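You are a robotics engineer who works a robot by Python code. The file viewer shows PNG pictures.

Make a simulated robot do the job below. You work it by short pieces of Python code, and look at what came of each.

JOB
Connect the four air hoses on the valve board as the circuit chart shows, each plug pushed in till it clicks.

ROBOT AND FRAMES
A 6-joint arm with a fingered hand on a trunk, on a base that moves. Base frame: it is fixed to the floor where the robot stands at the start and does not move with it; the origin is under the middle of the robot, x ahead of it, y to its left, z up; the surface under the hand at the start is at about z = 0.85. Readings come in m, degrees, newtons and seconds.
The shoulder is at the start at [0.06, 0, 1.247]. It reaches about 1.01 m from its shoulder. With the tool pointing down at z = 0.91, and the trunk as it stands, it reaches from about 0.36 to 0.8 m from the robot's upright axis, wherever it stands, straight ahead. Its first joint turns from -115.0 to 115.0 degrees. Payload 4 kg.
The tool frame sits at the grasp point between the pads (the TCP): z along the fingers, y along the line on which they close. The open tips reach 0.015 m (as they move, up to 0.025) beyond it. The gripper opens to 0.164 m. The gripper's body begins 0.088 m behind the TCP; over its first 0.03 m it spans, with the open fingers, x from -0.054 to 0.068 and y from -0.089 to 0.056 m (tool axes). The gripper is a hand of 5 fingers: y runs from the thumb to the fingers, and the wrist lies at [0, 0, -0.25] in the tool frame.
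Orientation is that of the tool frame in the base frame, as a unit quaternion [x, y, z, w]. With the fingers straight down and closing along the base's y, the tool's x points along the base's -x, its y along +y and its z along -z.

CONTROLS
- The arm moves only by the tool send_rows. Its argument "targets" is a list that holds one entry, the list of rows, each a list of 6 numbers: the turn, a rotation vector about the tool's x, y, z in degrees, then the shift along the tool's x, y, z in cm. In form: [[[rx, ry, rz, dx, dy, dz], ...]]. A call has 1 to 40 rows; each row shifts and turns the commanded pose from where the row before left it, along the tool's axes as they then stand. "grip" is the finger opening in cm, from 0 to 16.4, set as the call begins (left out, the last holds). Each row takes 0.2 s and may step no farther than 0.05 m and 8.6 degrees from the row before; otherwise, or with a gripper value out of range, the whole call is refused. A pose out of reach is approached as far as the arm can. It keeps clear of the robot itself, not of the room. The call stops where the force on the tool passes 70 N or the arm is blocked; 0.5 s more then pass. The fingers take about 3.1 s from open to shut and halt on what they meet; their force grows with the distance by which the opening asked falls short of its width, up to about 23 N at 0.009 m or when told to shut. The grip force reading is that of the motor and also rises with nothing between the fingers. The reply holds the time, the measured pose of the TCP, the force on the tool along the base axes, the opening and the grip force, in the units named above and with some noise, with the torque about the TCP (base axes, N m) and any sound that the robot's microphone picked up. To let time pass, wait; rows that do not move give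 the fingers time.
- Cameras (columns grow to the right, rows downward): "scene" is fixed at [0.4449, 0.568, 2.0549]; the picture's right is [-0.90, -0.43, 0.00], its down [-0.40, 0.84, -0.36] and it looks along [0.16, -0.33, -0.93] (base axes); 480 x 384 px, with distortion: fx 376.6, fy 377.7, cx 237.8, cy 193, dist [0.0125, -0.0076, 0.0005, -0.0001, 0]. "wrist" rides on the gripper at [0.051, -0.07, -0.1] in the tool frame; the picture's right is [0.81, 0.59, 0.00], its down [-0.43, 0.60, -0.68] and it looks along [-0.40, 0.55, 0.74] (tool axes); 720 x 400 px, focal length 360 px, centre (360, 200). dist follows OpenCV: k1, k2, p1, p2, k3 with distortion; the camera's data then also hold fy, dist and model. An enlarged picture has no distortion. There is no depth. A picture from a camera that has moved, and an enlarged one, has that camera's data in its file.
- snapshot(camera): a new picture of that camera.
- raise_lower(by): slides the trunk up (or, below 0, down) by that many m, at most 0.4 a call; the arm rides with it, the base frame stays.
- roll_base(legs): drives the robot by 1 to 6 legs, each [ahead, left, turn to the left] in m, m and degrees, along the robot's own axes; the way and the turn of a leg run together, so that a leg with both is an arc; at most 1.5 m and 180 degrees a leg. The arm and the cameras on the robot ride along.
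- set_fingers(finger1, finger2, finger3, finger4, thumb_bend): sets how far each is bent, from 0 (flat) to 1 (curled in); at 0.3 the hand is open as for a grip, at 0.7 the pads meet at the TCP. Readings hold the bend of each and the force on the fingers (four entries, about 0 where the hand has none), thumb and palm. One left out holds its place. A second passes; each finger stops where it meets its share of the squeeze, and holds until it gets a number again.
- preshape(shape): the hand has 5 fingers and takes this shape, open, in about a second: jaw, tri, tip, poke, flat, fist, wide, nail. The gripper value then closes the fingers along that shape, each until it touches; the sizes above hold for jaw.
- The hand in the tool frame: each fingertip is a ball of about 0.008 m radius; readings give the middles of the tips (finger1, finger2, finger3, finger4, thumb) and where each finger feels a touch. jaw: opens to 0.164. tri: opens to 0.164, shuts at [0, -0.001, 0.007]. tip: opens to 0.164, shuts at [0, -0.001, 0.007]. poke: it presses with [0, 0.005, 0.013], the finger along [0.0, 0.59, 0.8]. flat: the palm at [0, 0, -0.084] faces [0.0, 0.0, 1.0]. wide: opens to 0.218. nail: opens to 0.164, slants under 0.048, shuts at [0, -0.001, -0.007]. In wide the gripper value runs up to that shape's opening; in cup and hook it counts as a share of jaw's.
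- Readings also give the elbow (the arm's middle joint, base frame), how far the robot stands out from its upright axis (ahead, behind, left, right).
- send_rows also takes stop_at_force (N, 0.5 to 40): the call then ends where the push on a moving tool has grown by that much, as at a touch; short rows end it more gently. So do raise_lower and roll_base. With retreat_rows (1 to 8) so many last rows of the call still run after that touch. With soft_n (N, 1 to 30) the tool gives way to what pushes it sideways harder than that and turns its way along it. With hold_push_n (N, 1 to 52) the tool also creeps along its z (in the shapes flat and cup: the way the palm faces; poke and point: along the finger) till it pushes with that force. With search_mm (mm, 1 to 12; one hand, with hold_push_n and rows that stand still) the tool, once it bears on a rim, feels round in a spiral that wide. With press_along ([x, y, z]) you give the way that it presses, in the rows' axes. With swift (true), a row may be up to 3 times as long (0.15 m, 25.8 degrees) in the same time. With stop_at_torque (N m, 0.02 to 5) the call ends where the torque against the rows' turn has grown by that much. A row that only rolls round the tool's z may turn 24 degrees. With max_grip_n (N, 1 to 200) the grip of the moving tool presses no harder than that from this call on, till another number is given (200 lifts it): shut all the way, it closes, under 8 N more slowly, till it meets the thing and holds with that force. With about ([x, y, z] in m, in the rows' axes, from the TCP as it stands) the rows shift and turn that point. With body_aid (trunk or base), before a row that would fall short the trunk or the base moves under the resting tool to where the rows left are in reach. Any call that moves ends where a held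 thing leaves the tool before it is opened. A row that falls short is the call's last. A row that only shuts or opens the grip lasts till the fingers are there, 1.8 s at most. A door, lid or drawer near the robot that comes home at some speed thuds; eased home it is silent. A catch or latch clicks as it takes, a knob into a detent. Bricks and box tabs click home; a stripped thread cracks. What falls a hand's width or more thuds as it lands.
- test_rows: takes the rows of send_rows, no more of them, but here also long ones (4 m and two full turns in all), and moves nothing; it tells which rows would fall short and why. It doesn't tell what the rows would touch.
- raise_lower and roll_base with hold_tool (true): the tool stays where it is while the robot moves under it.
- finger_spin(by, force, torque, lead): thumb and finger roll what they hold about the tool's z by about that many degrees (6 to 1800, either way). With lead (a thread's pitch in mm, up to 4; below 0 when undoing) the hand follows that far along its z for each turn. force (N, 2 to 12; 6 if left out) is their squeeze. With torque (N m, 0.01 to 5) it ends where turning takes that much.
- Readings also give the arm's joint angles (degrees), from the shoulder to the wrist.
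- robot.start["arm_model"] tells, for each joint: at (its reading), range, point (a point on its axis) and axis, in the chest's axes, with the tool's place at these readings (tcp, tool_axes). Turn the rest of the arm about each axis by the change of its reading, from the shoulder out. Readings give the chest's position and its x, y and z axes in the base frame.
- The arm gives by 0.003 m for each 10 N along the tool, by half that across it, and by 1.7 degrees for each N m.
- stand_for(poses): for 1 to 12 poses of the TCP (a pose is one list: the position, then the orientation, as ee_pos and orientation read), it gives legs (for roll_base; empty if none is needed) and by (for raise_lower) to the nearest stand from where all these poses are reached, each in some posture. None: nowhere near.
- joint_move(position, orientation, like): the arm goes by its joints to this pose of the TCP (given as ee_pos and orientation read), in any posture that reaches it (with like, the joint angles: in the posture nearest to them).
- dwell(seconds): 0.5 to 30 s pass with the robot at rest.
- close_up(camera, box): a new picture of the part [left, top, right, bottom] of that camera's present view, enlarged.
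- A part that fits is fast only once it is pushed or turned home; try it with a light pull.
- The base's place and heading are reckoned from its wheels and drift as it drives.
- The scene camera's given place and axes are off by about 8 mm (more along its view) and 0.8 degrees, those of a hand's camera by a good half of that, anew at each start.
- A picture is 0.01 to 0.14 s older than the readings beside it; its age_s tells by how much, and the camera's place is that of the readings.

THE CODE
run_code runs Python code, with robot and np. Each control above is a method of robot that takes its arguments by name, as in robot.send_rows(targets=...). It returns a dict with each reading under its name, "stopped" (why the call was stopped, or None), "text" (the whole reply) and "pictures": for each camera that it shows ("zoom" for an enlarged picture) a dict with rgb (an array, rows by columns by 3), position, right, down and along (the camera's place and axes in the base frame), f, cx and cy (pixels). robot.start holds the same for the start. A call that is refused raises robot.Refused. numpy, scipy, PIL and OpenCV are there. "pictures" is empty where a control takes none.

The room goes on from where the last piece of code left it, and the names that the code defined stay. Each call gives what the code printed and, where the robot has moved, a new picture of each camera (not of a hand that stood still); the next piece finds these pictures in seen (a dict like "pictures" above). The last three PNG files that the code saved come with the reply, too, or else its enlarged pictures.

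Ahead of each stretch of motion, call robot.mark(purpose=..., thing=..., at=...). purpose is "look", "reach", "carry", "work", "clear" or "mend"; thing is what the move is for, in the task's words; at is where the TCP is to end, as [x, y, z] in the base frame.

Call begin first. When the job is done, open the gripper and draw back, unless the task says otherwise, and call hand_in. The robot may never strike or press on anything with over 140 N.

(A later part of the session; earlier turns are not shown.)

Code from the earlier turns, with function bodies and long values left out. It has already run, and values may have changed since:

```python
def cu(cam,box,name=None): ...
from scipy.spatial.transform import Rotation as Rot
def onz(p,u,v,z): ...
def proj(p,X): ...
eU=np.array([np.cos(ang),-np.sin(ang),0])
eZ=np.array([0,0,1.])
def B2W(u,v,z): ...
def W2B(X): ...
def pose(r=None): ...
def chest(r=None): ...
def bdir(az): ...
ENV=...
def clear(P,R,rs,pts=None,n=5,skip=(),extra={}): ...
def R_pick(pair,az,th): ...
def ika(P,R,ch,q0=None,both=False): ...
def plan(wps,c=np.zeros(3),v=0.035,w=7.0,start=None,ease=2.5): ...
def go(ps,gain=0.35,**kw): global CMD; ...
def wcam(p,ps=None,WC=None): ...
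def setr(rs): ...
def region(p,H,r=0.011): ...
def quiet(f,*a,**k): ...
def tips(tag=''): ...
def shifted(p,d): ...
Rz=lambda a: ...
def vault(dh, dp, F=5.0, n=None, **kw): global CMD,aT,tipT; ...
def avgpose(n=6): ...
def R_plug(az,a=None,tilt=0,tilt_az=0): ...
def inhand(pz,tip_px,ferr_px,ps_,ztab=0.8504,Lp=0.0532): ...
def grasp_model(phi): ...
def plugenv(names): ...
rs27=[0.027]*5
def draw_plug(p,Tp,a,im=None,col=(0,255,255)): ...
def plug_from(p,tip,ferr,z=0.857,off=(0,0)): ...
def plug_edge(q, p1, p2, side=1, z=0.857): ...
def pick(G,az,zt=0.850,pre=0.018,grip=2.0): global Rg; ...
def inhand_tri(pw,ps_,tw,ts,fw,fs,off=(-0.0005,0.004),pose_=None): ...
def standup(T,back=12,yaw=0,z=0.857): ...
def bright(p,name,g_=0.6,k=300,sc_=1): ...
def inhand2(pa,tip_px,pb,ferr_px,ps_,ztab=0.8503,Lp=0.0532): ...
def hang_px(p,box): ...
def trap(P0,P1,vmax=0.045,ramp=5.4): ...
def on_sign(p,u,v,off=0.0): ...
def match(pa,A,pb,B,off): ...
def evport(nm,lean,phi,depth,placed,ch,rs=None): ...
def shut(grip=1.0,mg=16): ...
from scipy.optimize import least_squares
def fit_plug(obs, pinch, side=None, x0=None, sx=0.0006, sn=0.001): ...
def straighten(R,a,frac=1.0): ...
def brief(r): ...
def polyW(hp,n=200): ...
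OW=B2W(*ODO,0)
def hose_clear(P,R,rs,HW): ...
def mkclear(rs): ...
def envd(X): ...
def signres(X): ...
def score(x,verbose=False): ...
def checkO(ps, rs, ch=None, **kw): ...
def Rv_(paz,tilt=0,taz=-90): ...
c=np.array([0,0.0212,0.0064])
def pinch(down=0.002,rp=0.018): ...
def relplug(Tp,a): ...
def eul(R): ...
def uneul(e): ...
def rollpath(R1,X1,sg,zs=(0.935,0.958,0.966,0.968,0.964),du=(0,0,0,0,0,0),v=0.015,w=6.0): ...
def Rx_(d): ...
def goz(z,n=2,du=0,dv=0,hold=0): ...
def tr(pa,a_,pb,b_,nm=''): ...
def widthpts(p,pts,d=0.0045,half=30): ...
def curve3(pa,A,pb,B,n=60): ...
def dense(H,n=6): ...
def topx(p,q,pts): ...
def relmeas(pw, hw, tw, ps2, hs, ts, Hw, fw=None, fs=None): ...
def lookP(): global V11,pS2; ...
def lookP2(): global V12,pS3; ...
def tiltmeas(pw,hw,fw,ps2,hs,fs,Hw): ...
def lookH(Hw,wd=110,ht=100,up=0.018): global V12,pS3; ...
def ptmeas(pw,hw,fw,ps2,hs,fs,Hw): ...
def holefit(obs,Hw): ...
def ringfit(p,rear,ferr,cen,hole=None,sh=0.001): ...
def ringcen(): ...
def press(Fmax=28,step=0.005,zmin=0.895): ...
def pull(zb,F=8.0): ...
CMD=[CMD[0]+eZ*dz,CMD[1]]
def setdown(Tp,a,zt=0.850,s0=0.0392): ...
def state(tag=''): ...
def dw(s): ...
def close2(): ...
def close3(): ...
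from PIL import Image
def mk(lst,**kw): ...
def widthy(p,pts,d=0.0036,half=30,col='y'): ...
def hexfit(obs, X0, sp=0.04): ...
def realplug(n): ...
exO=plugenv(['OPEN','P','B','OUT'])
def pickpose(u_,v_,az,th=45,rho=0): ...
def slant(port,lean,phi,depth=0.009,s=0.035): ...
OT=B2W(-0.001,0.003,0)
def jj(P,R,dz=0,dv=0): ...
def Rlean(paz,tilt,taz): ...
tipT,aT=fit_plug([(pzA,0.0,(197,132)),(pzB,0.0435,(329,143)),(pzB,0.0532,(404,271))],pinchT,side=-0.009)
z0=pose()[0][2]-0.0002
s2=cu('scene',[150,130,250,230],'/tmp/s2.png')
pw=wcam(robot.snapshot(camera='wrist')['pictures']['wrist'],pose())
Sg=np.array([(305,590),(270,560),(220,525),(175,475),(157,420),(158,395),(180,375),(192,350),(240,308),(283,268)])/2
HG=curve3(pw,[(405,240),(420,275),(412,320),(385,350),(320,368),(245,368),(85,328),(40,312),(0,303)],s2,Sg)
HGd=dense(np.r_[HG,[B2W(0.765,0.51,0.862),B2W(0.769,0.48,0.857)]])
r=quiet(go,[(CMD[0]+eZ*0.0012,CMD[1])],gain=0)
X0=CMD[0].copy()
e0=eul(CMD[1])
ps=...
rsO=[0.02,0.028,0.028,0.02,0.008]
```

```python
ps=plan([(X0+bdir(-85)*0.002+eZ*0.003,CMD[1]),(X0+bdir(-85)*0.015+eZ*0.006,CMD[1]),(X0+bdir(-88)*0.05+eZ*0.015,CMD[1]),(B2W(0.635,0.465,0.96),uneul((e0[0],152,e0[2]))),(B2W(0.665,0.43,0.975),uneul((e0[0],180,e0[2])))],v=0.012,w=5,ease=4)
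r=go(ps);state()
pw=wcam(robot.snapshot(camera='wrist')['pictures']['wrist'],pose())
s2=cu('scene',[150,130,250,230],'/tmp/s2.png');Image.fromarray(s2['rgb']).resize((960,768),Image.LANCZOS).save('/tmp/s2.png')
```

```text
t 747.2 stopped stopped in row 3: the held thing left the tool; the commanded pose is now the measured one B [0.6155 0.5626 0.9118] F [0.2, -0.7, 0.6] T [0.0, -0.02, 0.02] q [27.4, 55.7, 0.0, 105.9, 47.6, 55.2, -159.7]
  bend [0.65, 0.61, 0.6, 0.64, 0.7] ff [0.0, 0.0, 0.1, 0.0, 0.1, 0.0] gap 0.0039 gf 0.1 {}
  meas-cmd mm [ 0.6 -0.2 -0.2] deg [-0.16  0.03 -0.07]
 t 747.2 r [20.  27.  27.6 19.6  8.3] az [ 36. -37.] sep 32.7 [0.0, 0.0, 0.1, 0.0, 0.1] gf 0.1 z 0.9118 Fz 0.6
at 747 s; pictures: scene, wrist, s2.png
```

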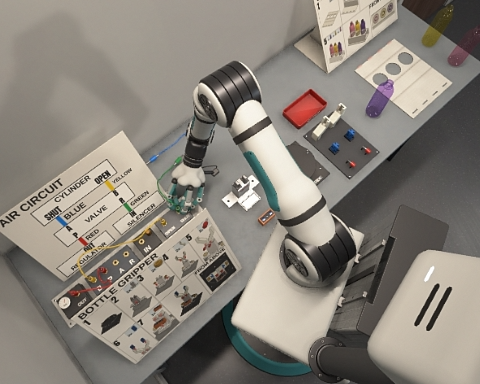

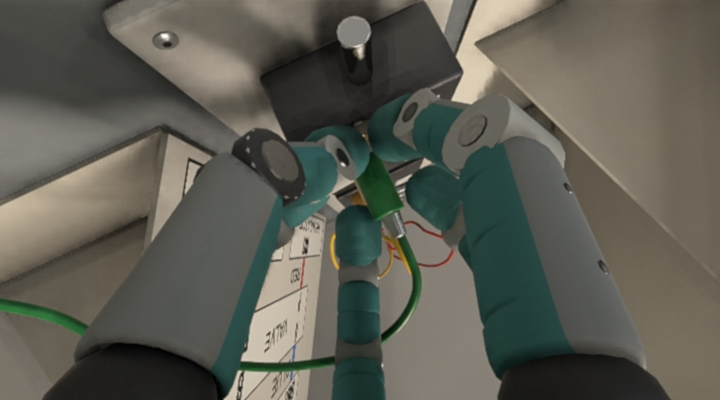

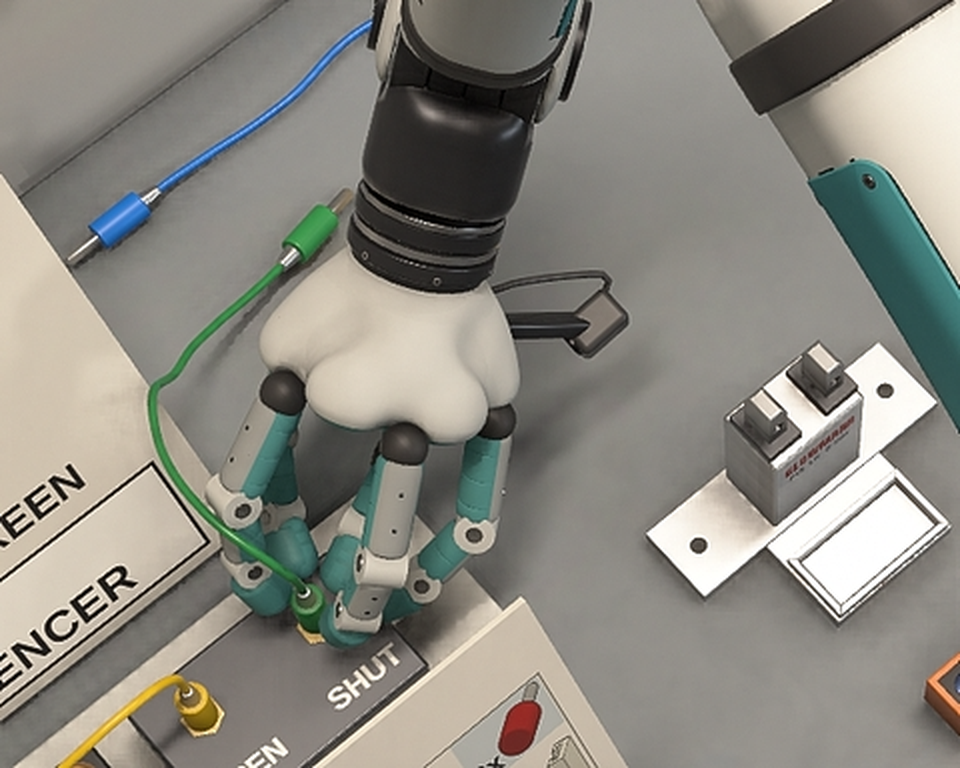

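```python
ps=plan([(X0+bdir(-85)*0.015+eZ*0.006,CMD[1]),(X0+bdir(-88)*0.05+eZ*0.015,CMD[1]),(B2W(0.635,0.465,0.96),uneul((e0[0],152,e0[2]))),(B2W(0.665,0.43,0.975),uneul((e0[0],180,e0[2])))],v=0.013,w=5,ease=3)
r=go(ps);state()
pw=wcam(robot.snapshot(camera='wrist')['pictures']['wrist'],pose())
s2=cu('scene',[150,130,250,230],'/tmp/s2.png');Image.fromarray(s2['rgb']).resize((960,768),Image.LANCZOS).save('/tmp/s2.png')
```

```text
t 751.1 stopped None B [0.6637 0.4306 0.9746] F [0.2, 0.8, -0.7] T [-0.03, -0.02, -0.02] q [24.3, 34.2, 0.0, 118.2, -0.1, 27.4, -115.7]
  bend [0.64, 0.6, 0.6, 0.64, 0.7] ff [0.1, 0.1, 0.0, 0.1, 0.1, 0.0] gap 0.0039 gf 0.0 {}
  meas-cmd mm [-1.3  0.6 -0.4] deg [-0.06 -0.15 -0.06]
 t 751.1 r [20.  28.4 28.5 19.6  8.3] az [ 38. -37.] sep 34.5 [0.1, 0.1, 0.0, 0.1, 0.1] gf 0.0 z 0.9746 Fz -0.7
at 751 s; pictures: scene, wrist, s2.png
```

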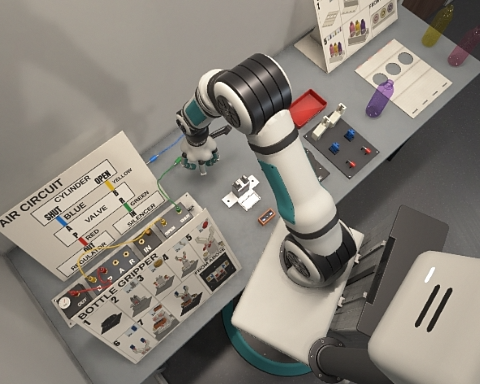

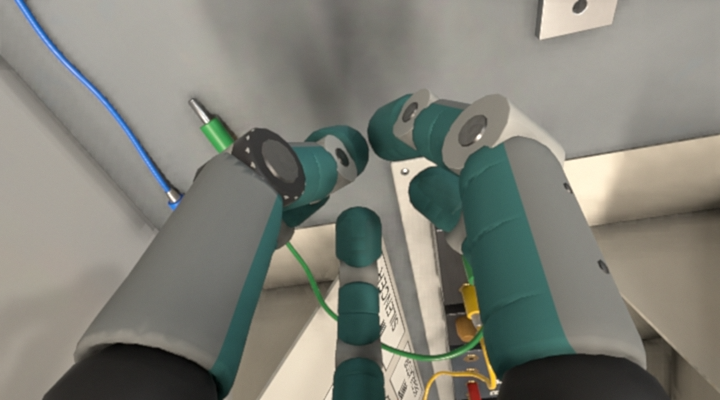

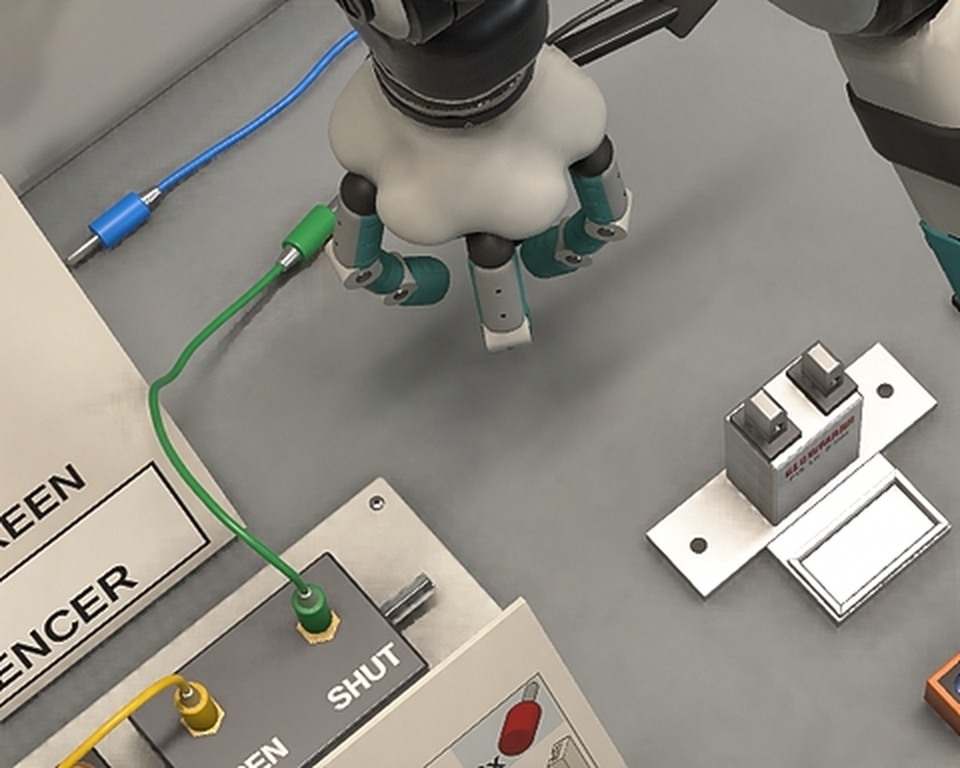

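```python
zG=wcam(cu('wrist',[160,85,268,175],'/tmp/zG.png'),pose())
s3=cu('scene',[170,145,200,169],'/tmp/s3.png');Image.fromarray(s3['rgb']).resize((960,768),Image.LANCZOS).save('/tmp/s3.png')
for th in (15,20,25,30,35):
  print(th,[(az,rho,clear(*pickpose(0.772,0.462,az,th,rho),rs27,skip=('table',),extra=exO,n=1)[0]) for az,rho in ((-76,0),(-69,0),(-69,7),(-69,-7))])
print(W2B(onz(pw,225,226,0.852)),W2B(onz(pw,337,224,0.852)),W2B(onz(s2,250/2,533/2,0.853)))
```

```text
15 [(-76, 0, (21, 'air', 'wrist')), (-69, 0, (26, 'air', 'wrist')), (-69, 7, (46, 'air', 'palm')), (-69, -7, (1, 'air', 'wrist'))]
20 [(-76, 0, (8, 'air', 'wrist')), (-69, 0, (14, 'air', 'wrist')), (-69, 7, (34, 'air', 'wrist')), (-69, -7, (-11, 'air', 'wrist'))]
25 [(-76, 0, (-3, 'air', 'wrist')), (-69, 0, (4, 'air', 'wrist')), (-69, 7, (23, 'air', 'wrist')), (-69, -7, (-18, 'air', 'wrist'))]
30 [(-76, 0, (-12, 'air', 'wrist')), (-69, 0, (-4, 'air', 'wrist')), (-69, 7, (14, 'air', 'wrist')), (-69, -7, (-25, 'air', 'wrist'))]
35 [(-76, 0, (-21, 'air', 'wrist')), (-69, 0, (-11, 'air', 'wrist')), (-69, 7, (7, 'air', 'wrist')), (-69, -7, (-30, 'air', 'wrist'))]
[0.817  0.5538 0.852 ] [0.717  0.5729 0.852 ] [0.6778 0.5699 0.853 ]
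at 751 s; pictures: zG.png, s3.png
```

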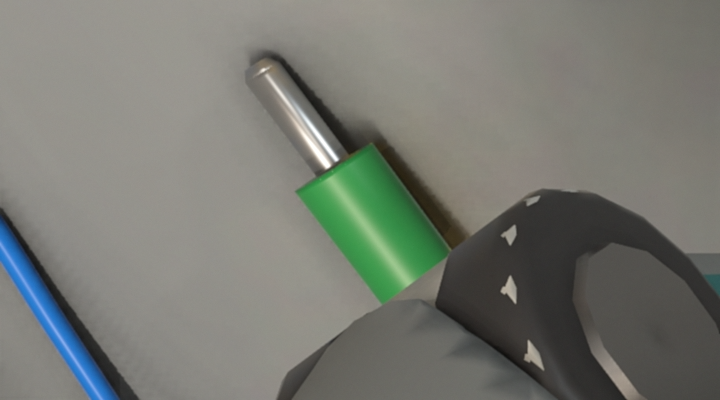

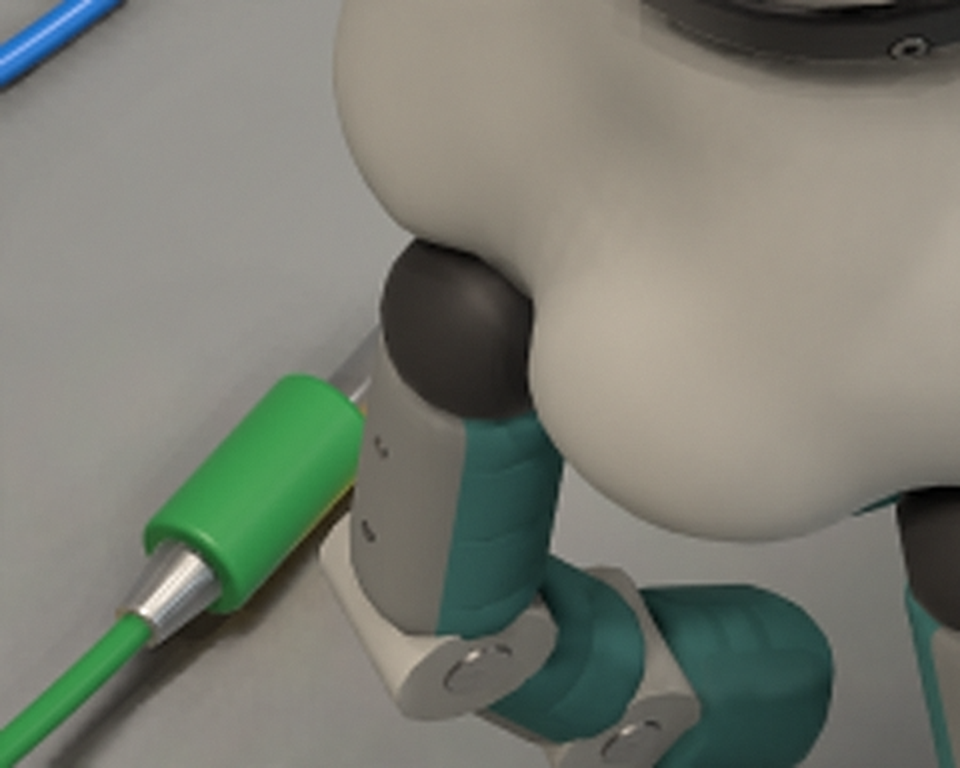

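```python
def lyingfit(obsW,obsS,T0,az0,ztip=None):
    def un(x):
        a=bdir(x[3])*np.cos(np.radians(x[4]))-eZ*np.sin(np.radians(x[4]));return T0+B2W(*x[:3]),a
    def res(x):
        T,a=un(x);out=[]
        for p,s,px in obsW: out+=list((proj(p,T-a*s)-np.array(px))/(p['f']/0.25*0.0003))
        for p,s,px in obsS: out+=list((proj(p,T-a*s-B2W(x[5],x[6],0))-np.array(px))/(p['f']/1.3*0.0004))
        out+=[x[5]/0.004,x[6]/0.004]
        zb_=min((T-a*0.001)[2]-0.003,(T-a*0.018)[2]-0.0069,(T-a*0.0435)[2]-0.0069);out.append((zb_-0.850)/0.0005)
        return np.array(out)
    s=least_squares(res,[0,0,0,az0,8,0,0],x_scale=[1e-3]*3+[1,1,1e-3,1e-3]);T,a=un(s.x)
    print('tip',W2B(T),'az',round(s.x[3],1),'pitch',round(s.x[4],1),'off',np.round(s.x[5:]*1000,1),'res',np.round(s.fun,1));return T,a,s.x[3],s.x[4]
Tp,a_g,az_g,pt_g=lyingfit([(zG,0.0,(261,66)),(zG,0.018,(336,170))],[(s3,0.018,(327/2,402/2)),(s3,0.0435,(190/2,566/2)),(s3,0.0532,(134/2,628/2))],B2W(0.78,0.43,0.854),-76)
print(W2B(Tp-a_g*0.036))
rsP=[0.027]*5
for th,az,rho in ((25,az_g+5,7),(28,az_g+5,7),(30,az_g+5,7),(28,az_g+3,10),(33,az_g+3,10),(33,az_g+3,13)):
    R=R_pick('23',az,th);R=Rot.from_rotvec(bdir(az)*np.radians(rho)).as_matrix()@R;P=Tp-a_g*0.036-R@c
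    s=ika(P,R,chest(),both=True);print(th,round(az),rho,clear(P,R,rsP,s[1],skip=('table',),extra=exO,n=2),clear(P,R,rsP,skip=tuple(k for k in ENV if k!='table'),n=1),hose_clear(P,R,rsP,HGd),jj(P,R))
```

```text
tip [0.7803 0.4337 0.8548] az -75.5 pitch 6.7 off [-0.9  4.3] res [-1.2  0.7  1.2 -0.8  0.5  1.3 -0.5 -0.4 -0.1 -0.7 -0.2  1.1  0.1]
[0.7713 0.4683 0.859 ]
25 -71 7 [(18, 'air', 'wrist'), (52, 'wall', 'f4prox')] [(-2, 'table', 'f2tip')] (np.float64(7.7), 'f3tip') [12, 57, 100, -64, 26, -39]
28 -71 7 [(13, 'air', 'wrist'), (53, 'wall', 'f4prox')] [(-3, 'table', 'f2tip')] (np.float64(7.7), 'f3tip') [10, 58, 99, -68, 29, -34]
30 -71 7 [(10, 'air', 'wrist'), (54, 'wall', 'f4prox')] [(-3, 'table', 'f2tip')] (np.float64(7.6), 'f3tip') [9, 58, 99, -70, 31, -31]
28 -73 10 [(18, 'air', 'wrist'), (56, 'wall', 'f4prox')] [(-3, 'table', 'f2tip')] (np.float64(8.2), 'f3tip') [10, 57, 101, -73, 28, -25]
33 -73 10 [(8, 'air', 'neck'), (58, 'wall', 'f4prox')] [(-3, 'table', 'f2tip')] (np.float64(8.0), 'f3tip') [8, 59, 100, -76, 33, -21]
33 -73 13 [(12, 'air', 'palm'), (61, 'wall', 'f4prox')] [(-4, 'table', 'f2tip')] (np.float64(8.1), 'f3tip') [8, 58, 102, -83, 32, -12]
at 751 s; pictures: none, as the robot has not moved
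```

```python
def Rpk(az,th,rho=0): return Rot.from_rotvec(bdir(az)*np.radians(rho)).as_matrix()@R_pick('23',az,th)
cF=np.array([0,0.0186,0.007]);rsF=[0.023]*5
Xf=Tp-a_g*0.058;Xf[2]=0.8625;print(W2B(Xf))
Rf=Rpk(-74,12,3)
psA=plan([(B2W(0.72,0.462,0.935),Rpk(-72,6,2)),(Xf+eZ*0.035-eU*0.004,Rf),(Xf+eZ*0.022,Rf)],cF,v=0.014,w=4)
q_=checkO([(p-OT+OW,r_) for p,r_ in psA],rsF,extra=exO)
psB=plan([(Xf,Rf)],cF,v=0.004,start=psA[-1],ease=0)
psC=plan([(Xf+bdir(-80)*0.012,Rpk(-74,13,3)),(B2W(0.755,0.452,0.8625),Rpk(-74,22,2)),(B2W(0.732,0.42,0.8625),Rpk(-72,35,1)),(B2W(0.712,0.398,0.8625),Rpk(-70,45,0))],cF,v=0.006,w=2.5,start=psB[-1])
checkO([(p-OT+OW,r_) for p,r_ in psB+psC],rsF,extra=exO,q0=q_)
print([float(hose_clear(p,r_,rsF,HGd)[0]) for p,r_ in psA+psB])
```

```text
[0.7659 0.4894 0.8625]
13 rows; qmin [  14.   34.   98.  -26.   26. -116.] qmax [ 24.  53. 118.  -0.  27. -74.] maxstep [1. 2. 2. 3. 0. 5.] end [ 14.  53.  98. -26.  27. -74.] 
    [(20, 'air', 'palm', 10), (25, 'table', 'f2tip', 12), (51, 'wall', 'f4prox', 12), (86, 'module', 'f2tip', 0), (94, 'blocks', 'f2prox', 12)]
26 rows; qmin [  8.  53.  96. -82.  25. -74.] qmax [ 15.  59. 107. -26.  45. -19.] maxstep [0. 1. 1. 5. 2. 5.] end [  8.  59. 107. -82.  45. -19.] 
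    [(3, 'table', 'f2tip', 5), (20, 'air', 'palm', 0), (49, 'wall', 'f4prox', 8), (73, 'module', 'palm', 25), (74, 'blocks', 'palm', 25)]
[99.8, 97.2, 92.8, 88.0, 82.7, 76.4, 67.0, 57.7, 48.4, 38.9, 28.6, 20.9, 17.6, 14.3, 11.2, 8.2, 5.4, 3.1, 1.5]
at 751 s; pictures: none, as the robot has not moved
```

```python
robot.mark(purpose='reach',thing='green hose, second plug: slide it out from the chart',at=[float(x) for x in psB[-1][0]])
r=go(psA,grip=3.1);state();tips()
zG=wcam(cu('wrist',[290,110,470,290],'/tmp/zG.png'),pose())
```

```text
t 754.1 stopped None B [0.7706 0.4737 0.8971] F [0.3, -0.1, -0.3] T [0.06, 0.0, 0.01] q [14.4, 53.2, 0.0, 97.4, -26.0, 27.1, -74.9]
  bend [0.63, 0.62, 0.63, 0.62, 0.63] ff [0.0, 0.1, 0.0, 0.1, 0.0, 0.1] gap 0.031 gf 0.0 {}
  meas-cmd mm [0.6 0.5 1.9] deg [-0.15  0.04 -0.23]
 t 754.1 r [23.1 23.2 23.7 22.7 24.6] az [ 34. -35.] sep 26.9 [0.0, 0.1, 0.0, 0.1, 0.0] gf 0.0 z 0.8971 Fz -0.3
  r [23.1 23.2 23.7 22.7 24.6] az [ 109.   34.  -35. -106.  180.] z [6.  7.  5.3 5.8 7.3]
    pair [0.7538 0.4869 0.8856] [0.7794 0.4946 0.8886] sep 26.9
at 754 s; pictures: scene, wrist, zG.png
```

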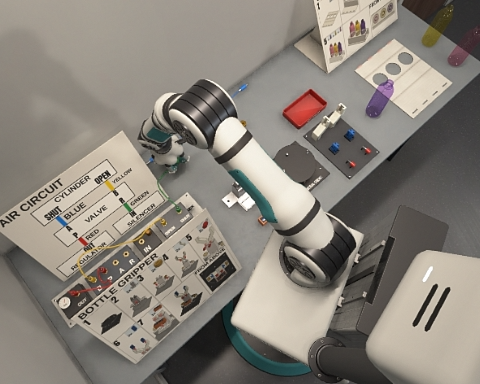

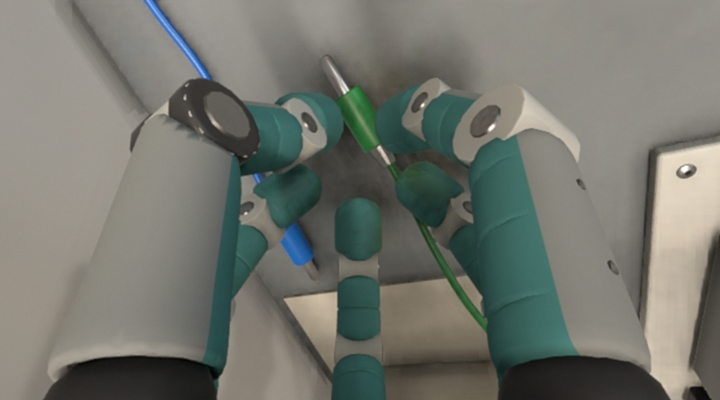

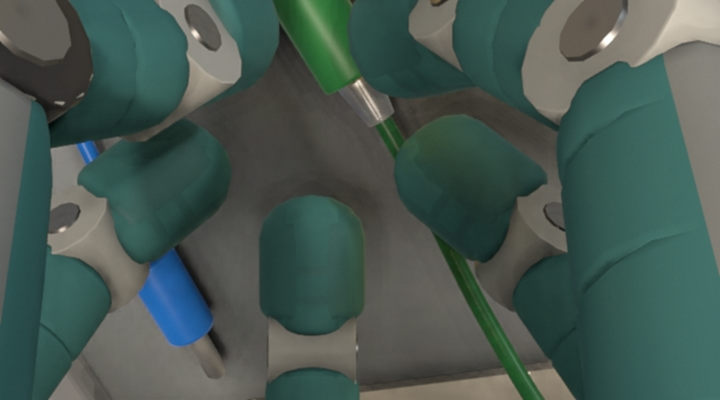

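```python
pw=wcam(robot.snapshot(camera='wrist')['pictures']['wrist'],pose())
Fe=onz(zG,383,119,0.861);print(W2B(Fe),W2B(Tp-a_g*0.0532),W2B(onz(pw,324,57,0.855)),W2B(Tp))
Xf=0.5*(Fe+Tp-a_g*0.0532)-a_g*0.0005;Xf[2]=0.8622
psB=plan([(Xf+eZ*0.012,Rf),(Xf,Rpk(-74,13,2))],cF,v=0.004,ease=0)
r=go(psB,stop_at_force=2.5,gain=0);tips()
zG=wcam(cu('wrist',[290,110,470,290],'/tmp/zG.png'),pose())
```

```text
[0.7667 0.4859 0.861 ] [0.7671 0.4848 0.8611] [0.7803 0.4336 0.855 ] [0.7803 0.4337 0.8548]
t 755.8 stopped None B [0.7712 0.4683 0.8737] F [0.2, 0.4, 0.4] T [-0.02, 0.0, 0.02] q [14.4, 56.6, 0.0, 95.4, -28.8, 26.6, -72.3]
  bend [0.63, 0.62, 0.63, 0.62, 0.63] ff [0.0, 0.0, 0.0, 0.0, 0.0, 0.0] gap 0.031 gf 0.0 {}
  meas-cmd mm [ 0.3 -1.5  0.5] deg [ 0.13 -0.35 -0.03]
  r [23.1 23.2 23.7 22.7 24.6] az [ 109.   34.  -35. -106.  180.] z [6.  7.  5.3 5.8 7.3]
    pair [0.7543 0.4813 0.862 ] [0.7799 0.4891 0.8648] sep 26.9
at 756 s; pictures: scene, wrist, zG.png
```

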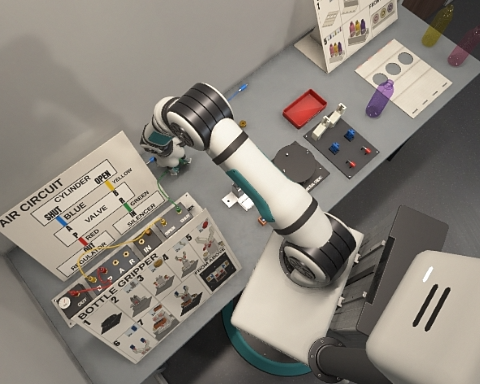

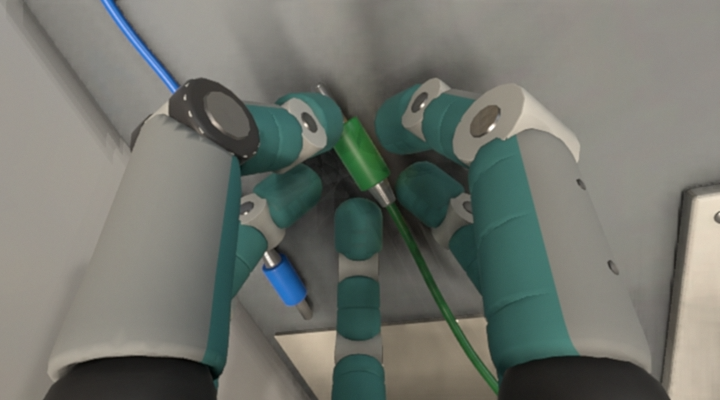

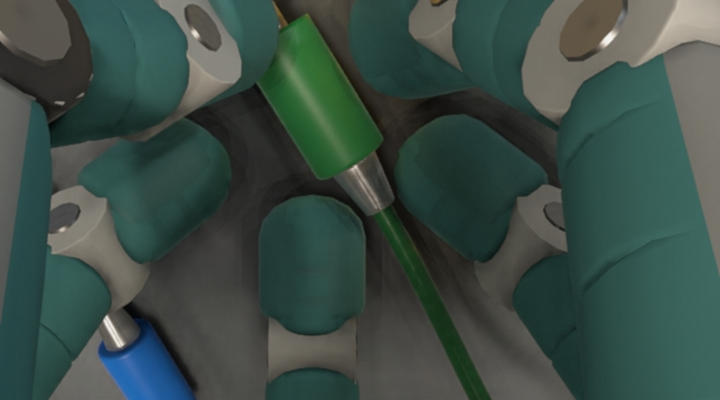

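```python
cF=np.array([0,0.0175,0.0065])
psC=plan([(Xf+bdir(-78)*0.010-eZ*0.0005,Rpk(-74,15,2)),(B2W(0.757,0.45,0.8612),Rpk(-74,23,1)),(B2W(0.734,0.42,0.8612),Rpk(-72,35,0)),(B2W(0.714,0.398,0.8612),Rpk(-70,45,0))],cF,v=0.006,w=2.5,ease=3)
checkO([(p-OT+OW,r_) for p,r_ in psC],rsF,extra=exO)
robot.mark(purpose='work',thing='green hose, second plug: slide it out from the chart',at=[float(x) for x in psC[-1][0]])
r=go(psC,grip=2.7,stop_at_force=4);state();tips()
zG=wcam(cu('wrist',[290,110,470,290],'/tmp/zG.png'),pose())
```

```text
20 rows; qmin [  8.  57.  95. -82.  27. -72.] qmax [ 14.  60. 107. -29.  45. -19.] maxstep [1. 0. 1. 4. 2. 4.] end [  8.  60. 107. -82.  45. -19.] 
    [(1, 'table', 'f2tip', 3), (20, 'air', 'wrist', 0), (48, 'wall', 'f4prox', 2), (74, 'blocks', 'palm', 18), (74, 'module', 'palm', 19)]
t 760.5 stopped None B [0.717  0.3916 0.879 ] F [-0.6, -0.2, -0.9] T [-0.02, -0.01, 0.04] q [8.3, 59.7, 0.0, 106.6, -82.4, 45.1, -19.4]
  bend [0.64, 0.63, 0.63, 0.63, 0.64] ff [0.0, 0.0, 0.1, 0.0, 0.0, 0.0] gap 0.0268 gf 0.1 {}
  meas-cmd mm [0.3 0.9 0.8] deg [ 0.02  0.16 -0.04]
 t 760.5 r [21.3 21.2 21.6 21.4 21.8] az [ 37. -37.] sep 25.7 [0.0, 0.0, 0.1, 0.0, 0.0] gf 0.1 z 0.879 Fz -0.9
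  r [21.3 21.2 21.6 21.4 21.8] az [ 108.   37.  -37. -109. -180.] z [7.6 6.3 7.7 6.1 6.3]
    pair [0.7025 0.3944 0.8626] [0.7269 0.4023 0.8614] sep 25.7
at 761 s; pictures: scene, wrist, zG.png
```

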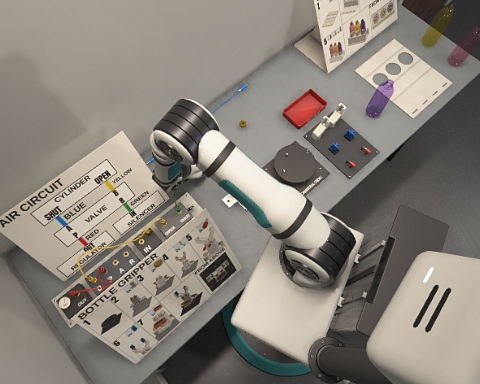

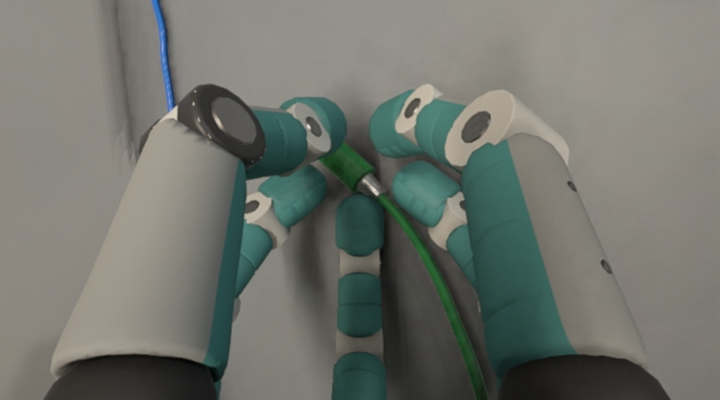

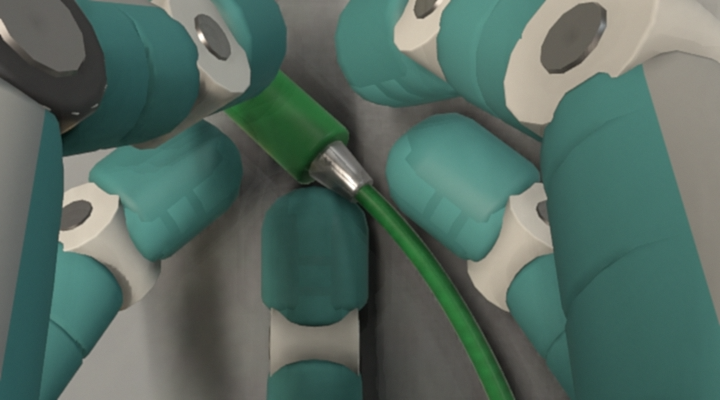

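```python
robot.mark(purpose='reach',thing='green hose, second plug',at=[float(x) for x in CMD[0]+bdir(-55)*0.018])
Ta,aa,aza=plug_from(zG,(327-(364-327)*43.5/9.7,158-(190-158)*43.5/9.7),(364,190))
r=go([(CMD[0]+eZ*z_-bdir(-70)*0.0,CMD[1]) for z_ in (0.002,0.004,0.007,0.010,0.013)],grip=3.8);state();tips()
zG=wcam(cu('wrist',[270,80,470,260],'/tmp/zG.png'),pose())
s3=cu('scene',[180,150,220,182],'/tmp/s3.png')
```

```text
len 58.7 az -45.4 tip [0.7572 0.3568 0.857 ]
t 761.8 stopped None B [0.7156 0.3922 0.8908] F [0.0, 0.4, 0.8] T [0.0, 0.02, 0.02] q [8.4, 57.8, 0.0, 107.8, -81.8, 45.2, -20.3]
  bend [0.61, 0.61, 0.61, 0.61, 0.61] ff [0.0, 0.1, 0.1, 0.0, 0.0, 0.0] gap 0.0369 gf 0.0 {}
  meas-cmd mm [-1.2  1.2 -0.7] deg [ 0.09 -0.1   0.06]
 t 761.8 r [27.8 25.6 27.3 26.5 27. ] az [ 37. -34.] sep 30.9 [0.0, 0.1, 0.1, 0.0, 0.0] gf 0.0 z 0.8908 Fz 0.8
  r [27.8 25.6 27.3 26.5 27. ] az [ 106.   37.  -34. -109. -179.] z [6.1 5.6 6.4 5.8 7.4]
    pair [0.6975 0.3967 0.8724] [0.7261 0.4082 0.8703] sep 30.9
at 762 s; pictures: scene, wrist, zG.png, s3.png
```

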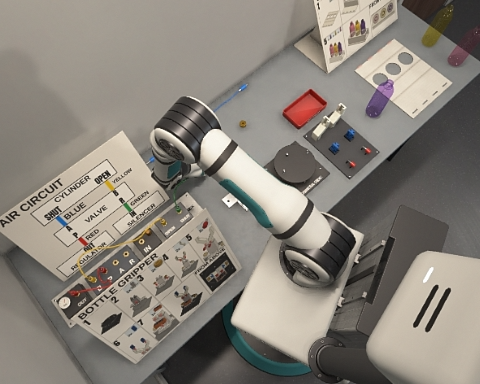

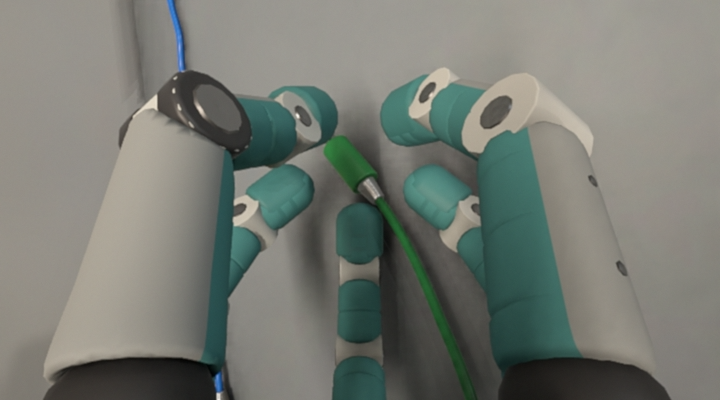

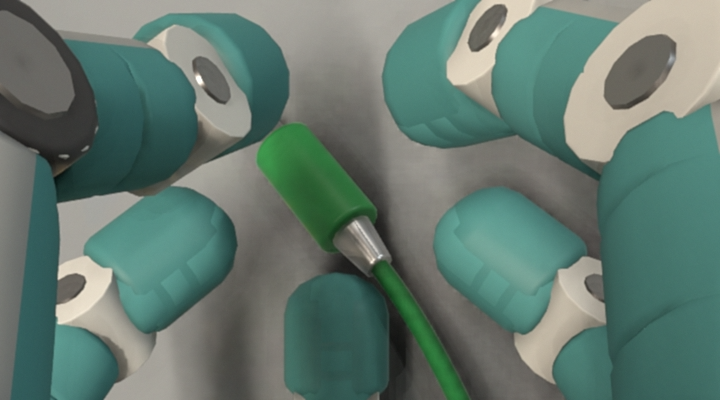

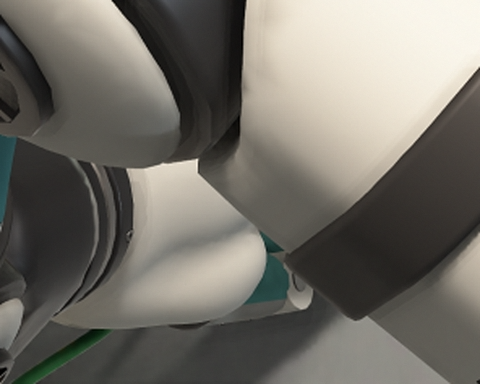

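```python
Tp,a_g,az_g,pt_g=lyingfit([(zG,0.018,(283,143)),(zG,0.0435,(350,228)),(zG,0.0532,(379,265))],[],B2W(0.745,0.36,0.855),-55)
print(W2B(Tp-a_g*0.036))
z2=wcam(cu('wrist',[310,125,400,215],'/tmp/z2.png'),pose())
Image.fromarray(draw_plug(z2,Tp,a_g)).save('/tmp/fit.png')
```

```text
tip [0.7526 0.3558 0.8551] az -54.2 pitch 5.9 off [0. 0.] res [-0.1 -0.2  0.8  1.1 -0.7 -0.9  0.   0.   0.1]
[0.7317 0.3849 0.8588]
at 762 s; pictures: z2.png, fit.png
```

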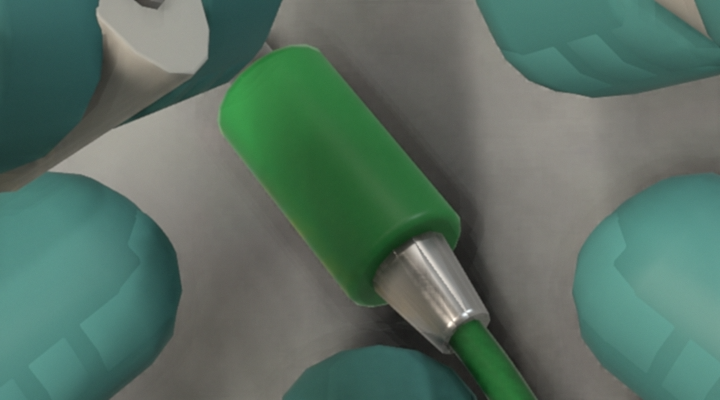

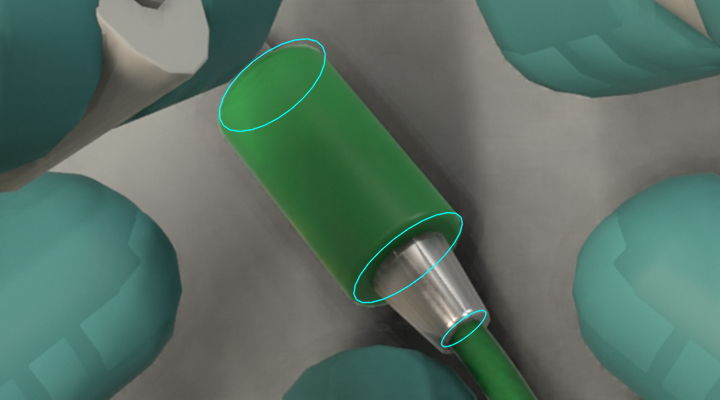

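```python
Rg=R_pick('23',-56.5,45);Gc=Tp-a_g*0.0375
Xh=B2W(*W2B(Gc)[:2],0.874)
ps=plan([(Xh,Rg)],c,v=0.004,w=2.5,ease=1.5)
checkO([(p-OT+OW,r_) for p,r_ in ps+[(B2W(*W2B(Gc)[:2],0.856)-Rg@c,Rg)]],rs27,extra=exO)
r=go(ps);tips()
z2=wcam(cu('wrist',[290,110,470,290],'/tmp/z2.png'),pose())
Image.fromarray(draw_plug(z2,Tp,a_g)).save('/tmp/fit.png')
```

```text
9 rows; qmin [   8.   56.  108. -102.   42.  -20.] qmax [ 11.  59. 112. -82.  45. -14.] maxstep [1. 3. 2. 3. 1. 2.] end [  11.   59.  111. -102.   42.  -14.] 
    [(-4, 'table', 'f2tip', 8), (56, 'air', 'wrist', 0), (79, 'module', 'palm', 0), (80, 'blocks', 'palm', 0), (83, 'bsign', 'fore', 8)]
t 763.9 stopped None B [0.7367 0.378  0.8924] F [0.3, -0.2, 0.1] T [-0.01, 0.03, -0.03] q [11.9, 56.4, 0.0, 112.1, -101.9, 41.8, -15.9]
  bend [0.61, 0.61, 0.61, 0.61, 0.61] ff [0.0, 0.0, 0.0, 0.0, 0.0, 0.1] gap 0.0369 gf 0.0 {}
  meas-cmd mm [ 0.1  0.7 -1.1] deg [-0.21 -0.13  0.18]
  r [27.8 25.6 27.3 26.5 27. ] az [ 106.   37.  -34. -109. -179.] z [6.1 5.6 6.4 5.8 7.4]
    pair [0.718 0.378 0.874] [0.7431 0.3959 0.8718] sep 30.9
at 764 s; pictures: scene, wrist, z2.png, fit.png
```

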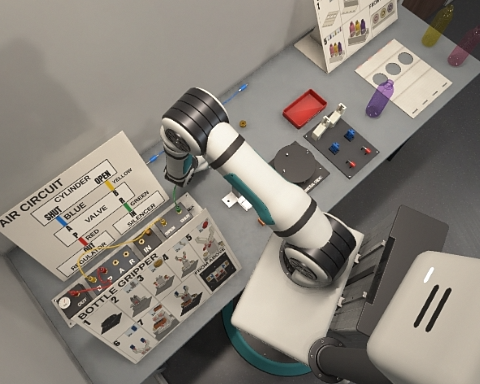

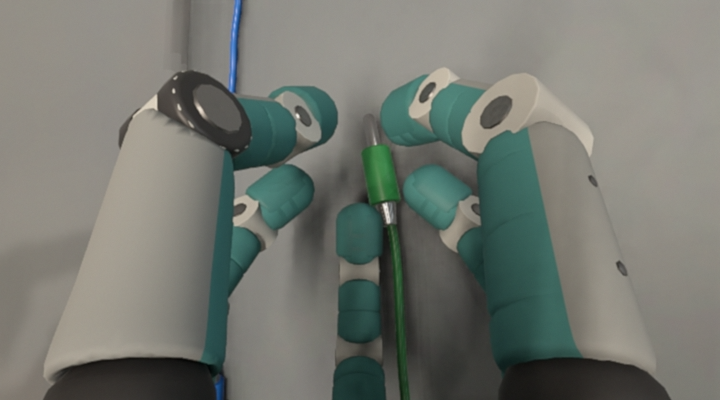

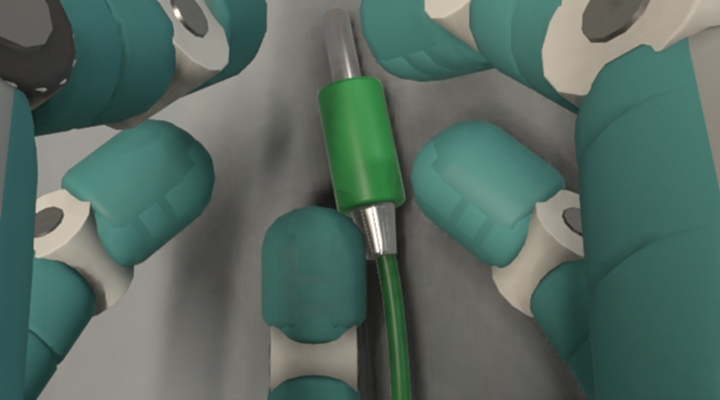

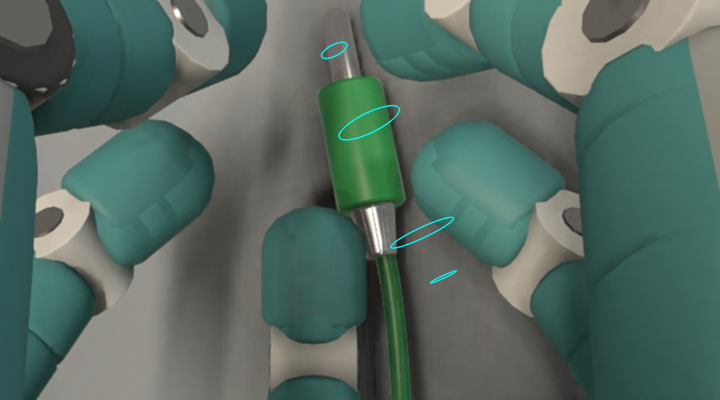

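```python
z2=wcam(cu('wrist',[290,100,470,290],'/tmp/z2.png'),pose())
print(z2['f'])
```

```text
758.6
at 764 s; pictures: z2.png
```

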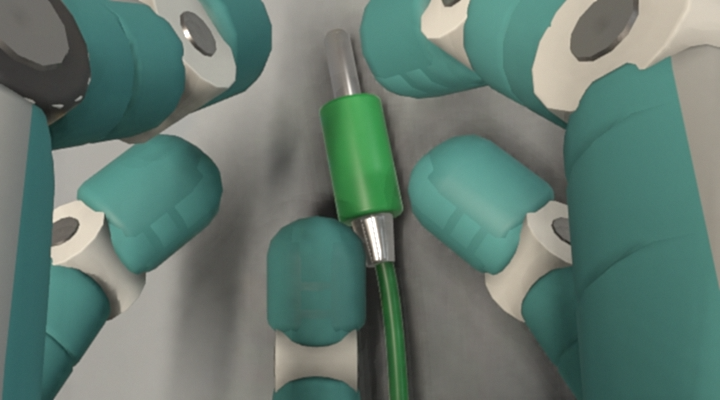

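```python
Tp,a_g,az_g,pt_g=lyingfit([(z2,0.0,(337,31)),(z2,0.018,(351,101)),(z2,0.0435,(371,215)),(z2,0.0532,(379,263))],[],B2W(0.745,0.35,0.855),-70)
relplug(Tp,a_g)
pw=wcam(robot.snapshot(camera='wrist')['pictures']['wrist'],pose())
widthy(pw,[(392,240),(398,290),(402,340),(405,390)],col='g',half=12)
Image.fromarray(draw_plug(z2,Tp,a_g)).save('/tmp/fit.png')
```

```text
tip [0.7535 0.3471 0.8541] az -68.1 pitch 10.5 off [0. 0.] res [ 0.4 -1.4 -0.2  3.5 -0.   0.9 -0.  -2.9  0.   0.   1. ]
  f2 [0.7179 0.3777 0.8747] s 44.7 lat -21.3
  f3 [0.743  0.3955 0.8726] s 51.4 lat 8.2
[392. 240.] 9.0 0.146 [0.7266 0.3994 0.8775]
[398. 290.] 9.5 0.142 [0.72   0.4165 0.885 ]
[402. 340.] 9.2 0.152 [0.7175 0.437  0.8823]
[405. 390.] 8.0 0.185 [0.7183 0.4697 0.8623]
at 764 s; pictures: fit.png
```

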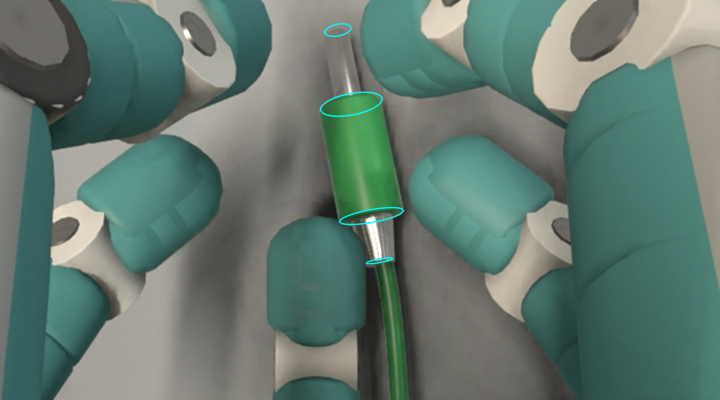

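```python
Rg=R_pick('23',-69,45);Gc=Tp-a_g*0.0375
X0=CMD[0]+CMD[1]@c
ps=plan([(X0+eZ*0.008+eU*0.003,R_pick('23',-60,45)),(B2W(W2B(Gc)[0]+0.002,W2B(Gc)[1],0.882),Rg)],c,v=0.003,w=2.2,ease=1.5)
r=go(ps);tips()
z2=wcam(cu('wrist',[290,100,470,290],'/tmp/z2.png'),pose())
```

```text
t 765.8 stopped None B [0.7453 0.3708 0.9023] F [-0.2, 0.0, -1.4] T [0.01, 0.01, -0.02] q [11.6, 57.4, 0.0, 104.8, -82.5, 44.5, -25.3]
  bend [0.61, 0.61, 0.61, 0.61, 0.61] ff [0.0, 0.0, 0.0, 0.0, 0.0, 0.0] gap 0.0369 gf 0.0 {}
  meas-cmd mm [-0.2 -0.8  0.8] deg [-0.01 -0.05  0.02]
  r [27.8 25.6 27.3 26.5 27. ] az [ 106.   37.  -34. -109. -179.] z [6.1 5.6 6.4 5.8 7.4]
    pair [0.7271 0.375  0.8839] [0.7555 0.3869 0.8818] sep 30.9
at 766 s; pictures: scene, wrist, z2.png
```

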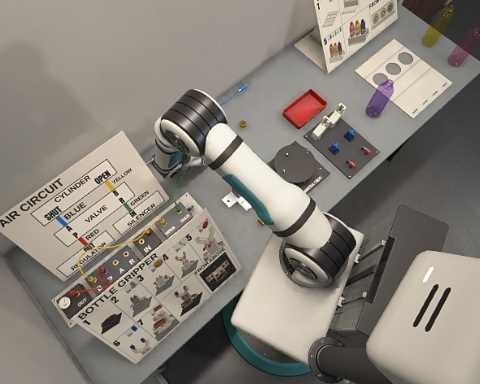

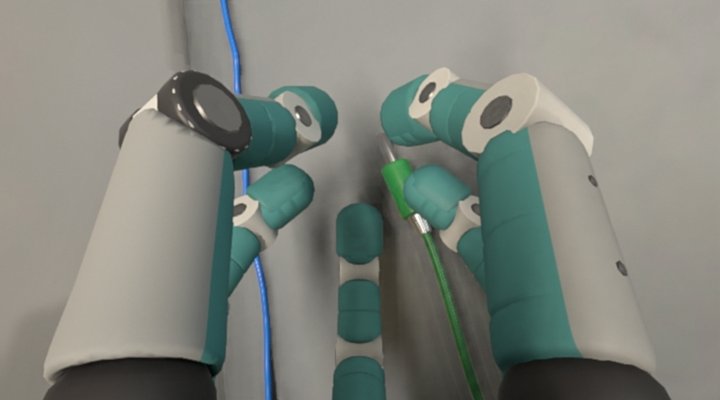

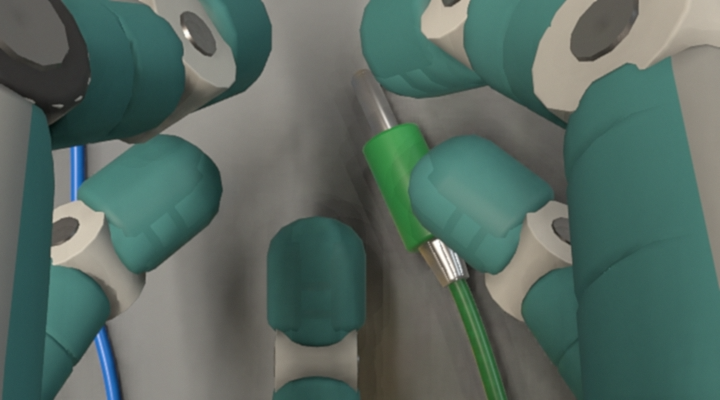

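```python
Tp,a_g,az_g,pt_g=lyingfit([(z2,0.0,(360,72)),(z2,0.018,(392,137)),(z2,0.0532,(456,281))],[],B2W(0.75,0.35,0.855),-70)
relplug(Tp,a_g);print(W2B(Tp-a_g*0.036))
z3=wcam(cu('wrist',[360,125,450,245],'/tmp/z3.png'),pose())
Image.fromarray(draw_plug(z3,Tp,a_g)).save('/tmp/fit.png')
```

```text
tip [0.7534 0.3459 0.8557] az -68.8 pitch 4.6 off [0. 0.] res [ 0.7 -0.8 -0.5  2.1 -0.1 -1.3  0.   0.   0.6]
  f2 [0.7273 0.3755 0.8834] s 39.2 lat -13.6
  f3 [0.7557 0.3875 0.8813] s 39.9 lat 17.1
[0.7404 0.3793 0.8586]
at 766 s; pictures: z3.png, fit.png
```

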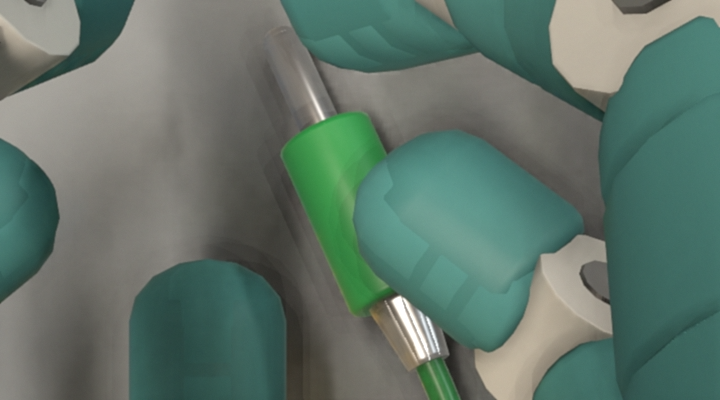

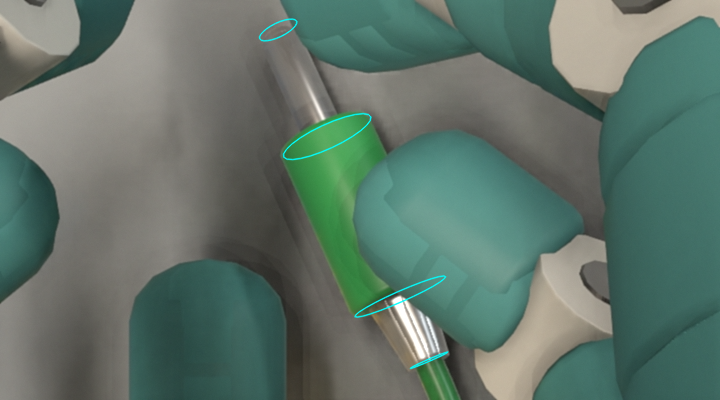

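```python
ah=bdir(az_g)
ok=setdown(Tp,ah,0.850,0.0375);print(ok);relplug(Tp,ah)
zG=wcam(cu('wrist',[290,110,470,290],'/tmp/zG.png'),pose())
```

```text
t 769.1 stopped stopped in row 14: the force on the tool changed by as much as was asked; the commanded pose now lies on the row's line, as far along as the tool got B [0.7443 0.3706 0.8787] F [0.6, 0.4, 1.1] T [0.03, 0.04, 0.0] q [11.6, 60.9, 0.0, 102.8, -84.0, 44.3, -23.2]
  bend [0.61, 0.61, 0.61, 0.61, 0.61] ff [0.1, 0.9, 0.4, 0.0, 0.1, 0.0] gap 0.0374 gf 0.1 {'touch': [None, [0.0149, 0.0292, 0.013], [-0.0156, 0.029, 0.011], None, None]}
  meas-cmd mm [ 0.7 -0.5 -0. ] deg [-0.05  0.07 -0.03]
  r [27.8 26.  27.1 26.5 27. ] az [ 106.   36.  -35. -109. -179.] z [6.1 7.4 6.3 5.8 7.4]
    pair [0.7266 0.3741 0.8586] [0.7549 0.3866 0.8586] sep 30.9
    touch 1 [-0.3  1.9 -9.8] tool [-0.4  8.2  5.6]
    touch 2 [-0.6  1.4 -8.2] tool [0.  6.9 4.7]
False
  f2 [0.7261 0.3744 0.8586] s 36.5 lat -15.1
  f3 [0.7544 0.3869 0.8586] s 37.9 lat 15.8
at 769 s; pictures: scene, wrist, zG.png
```

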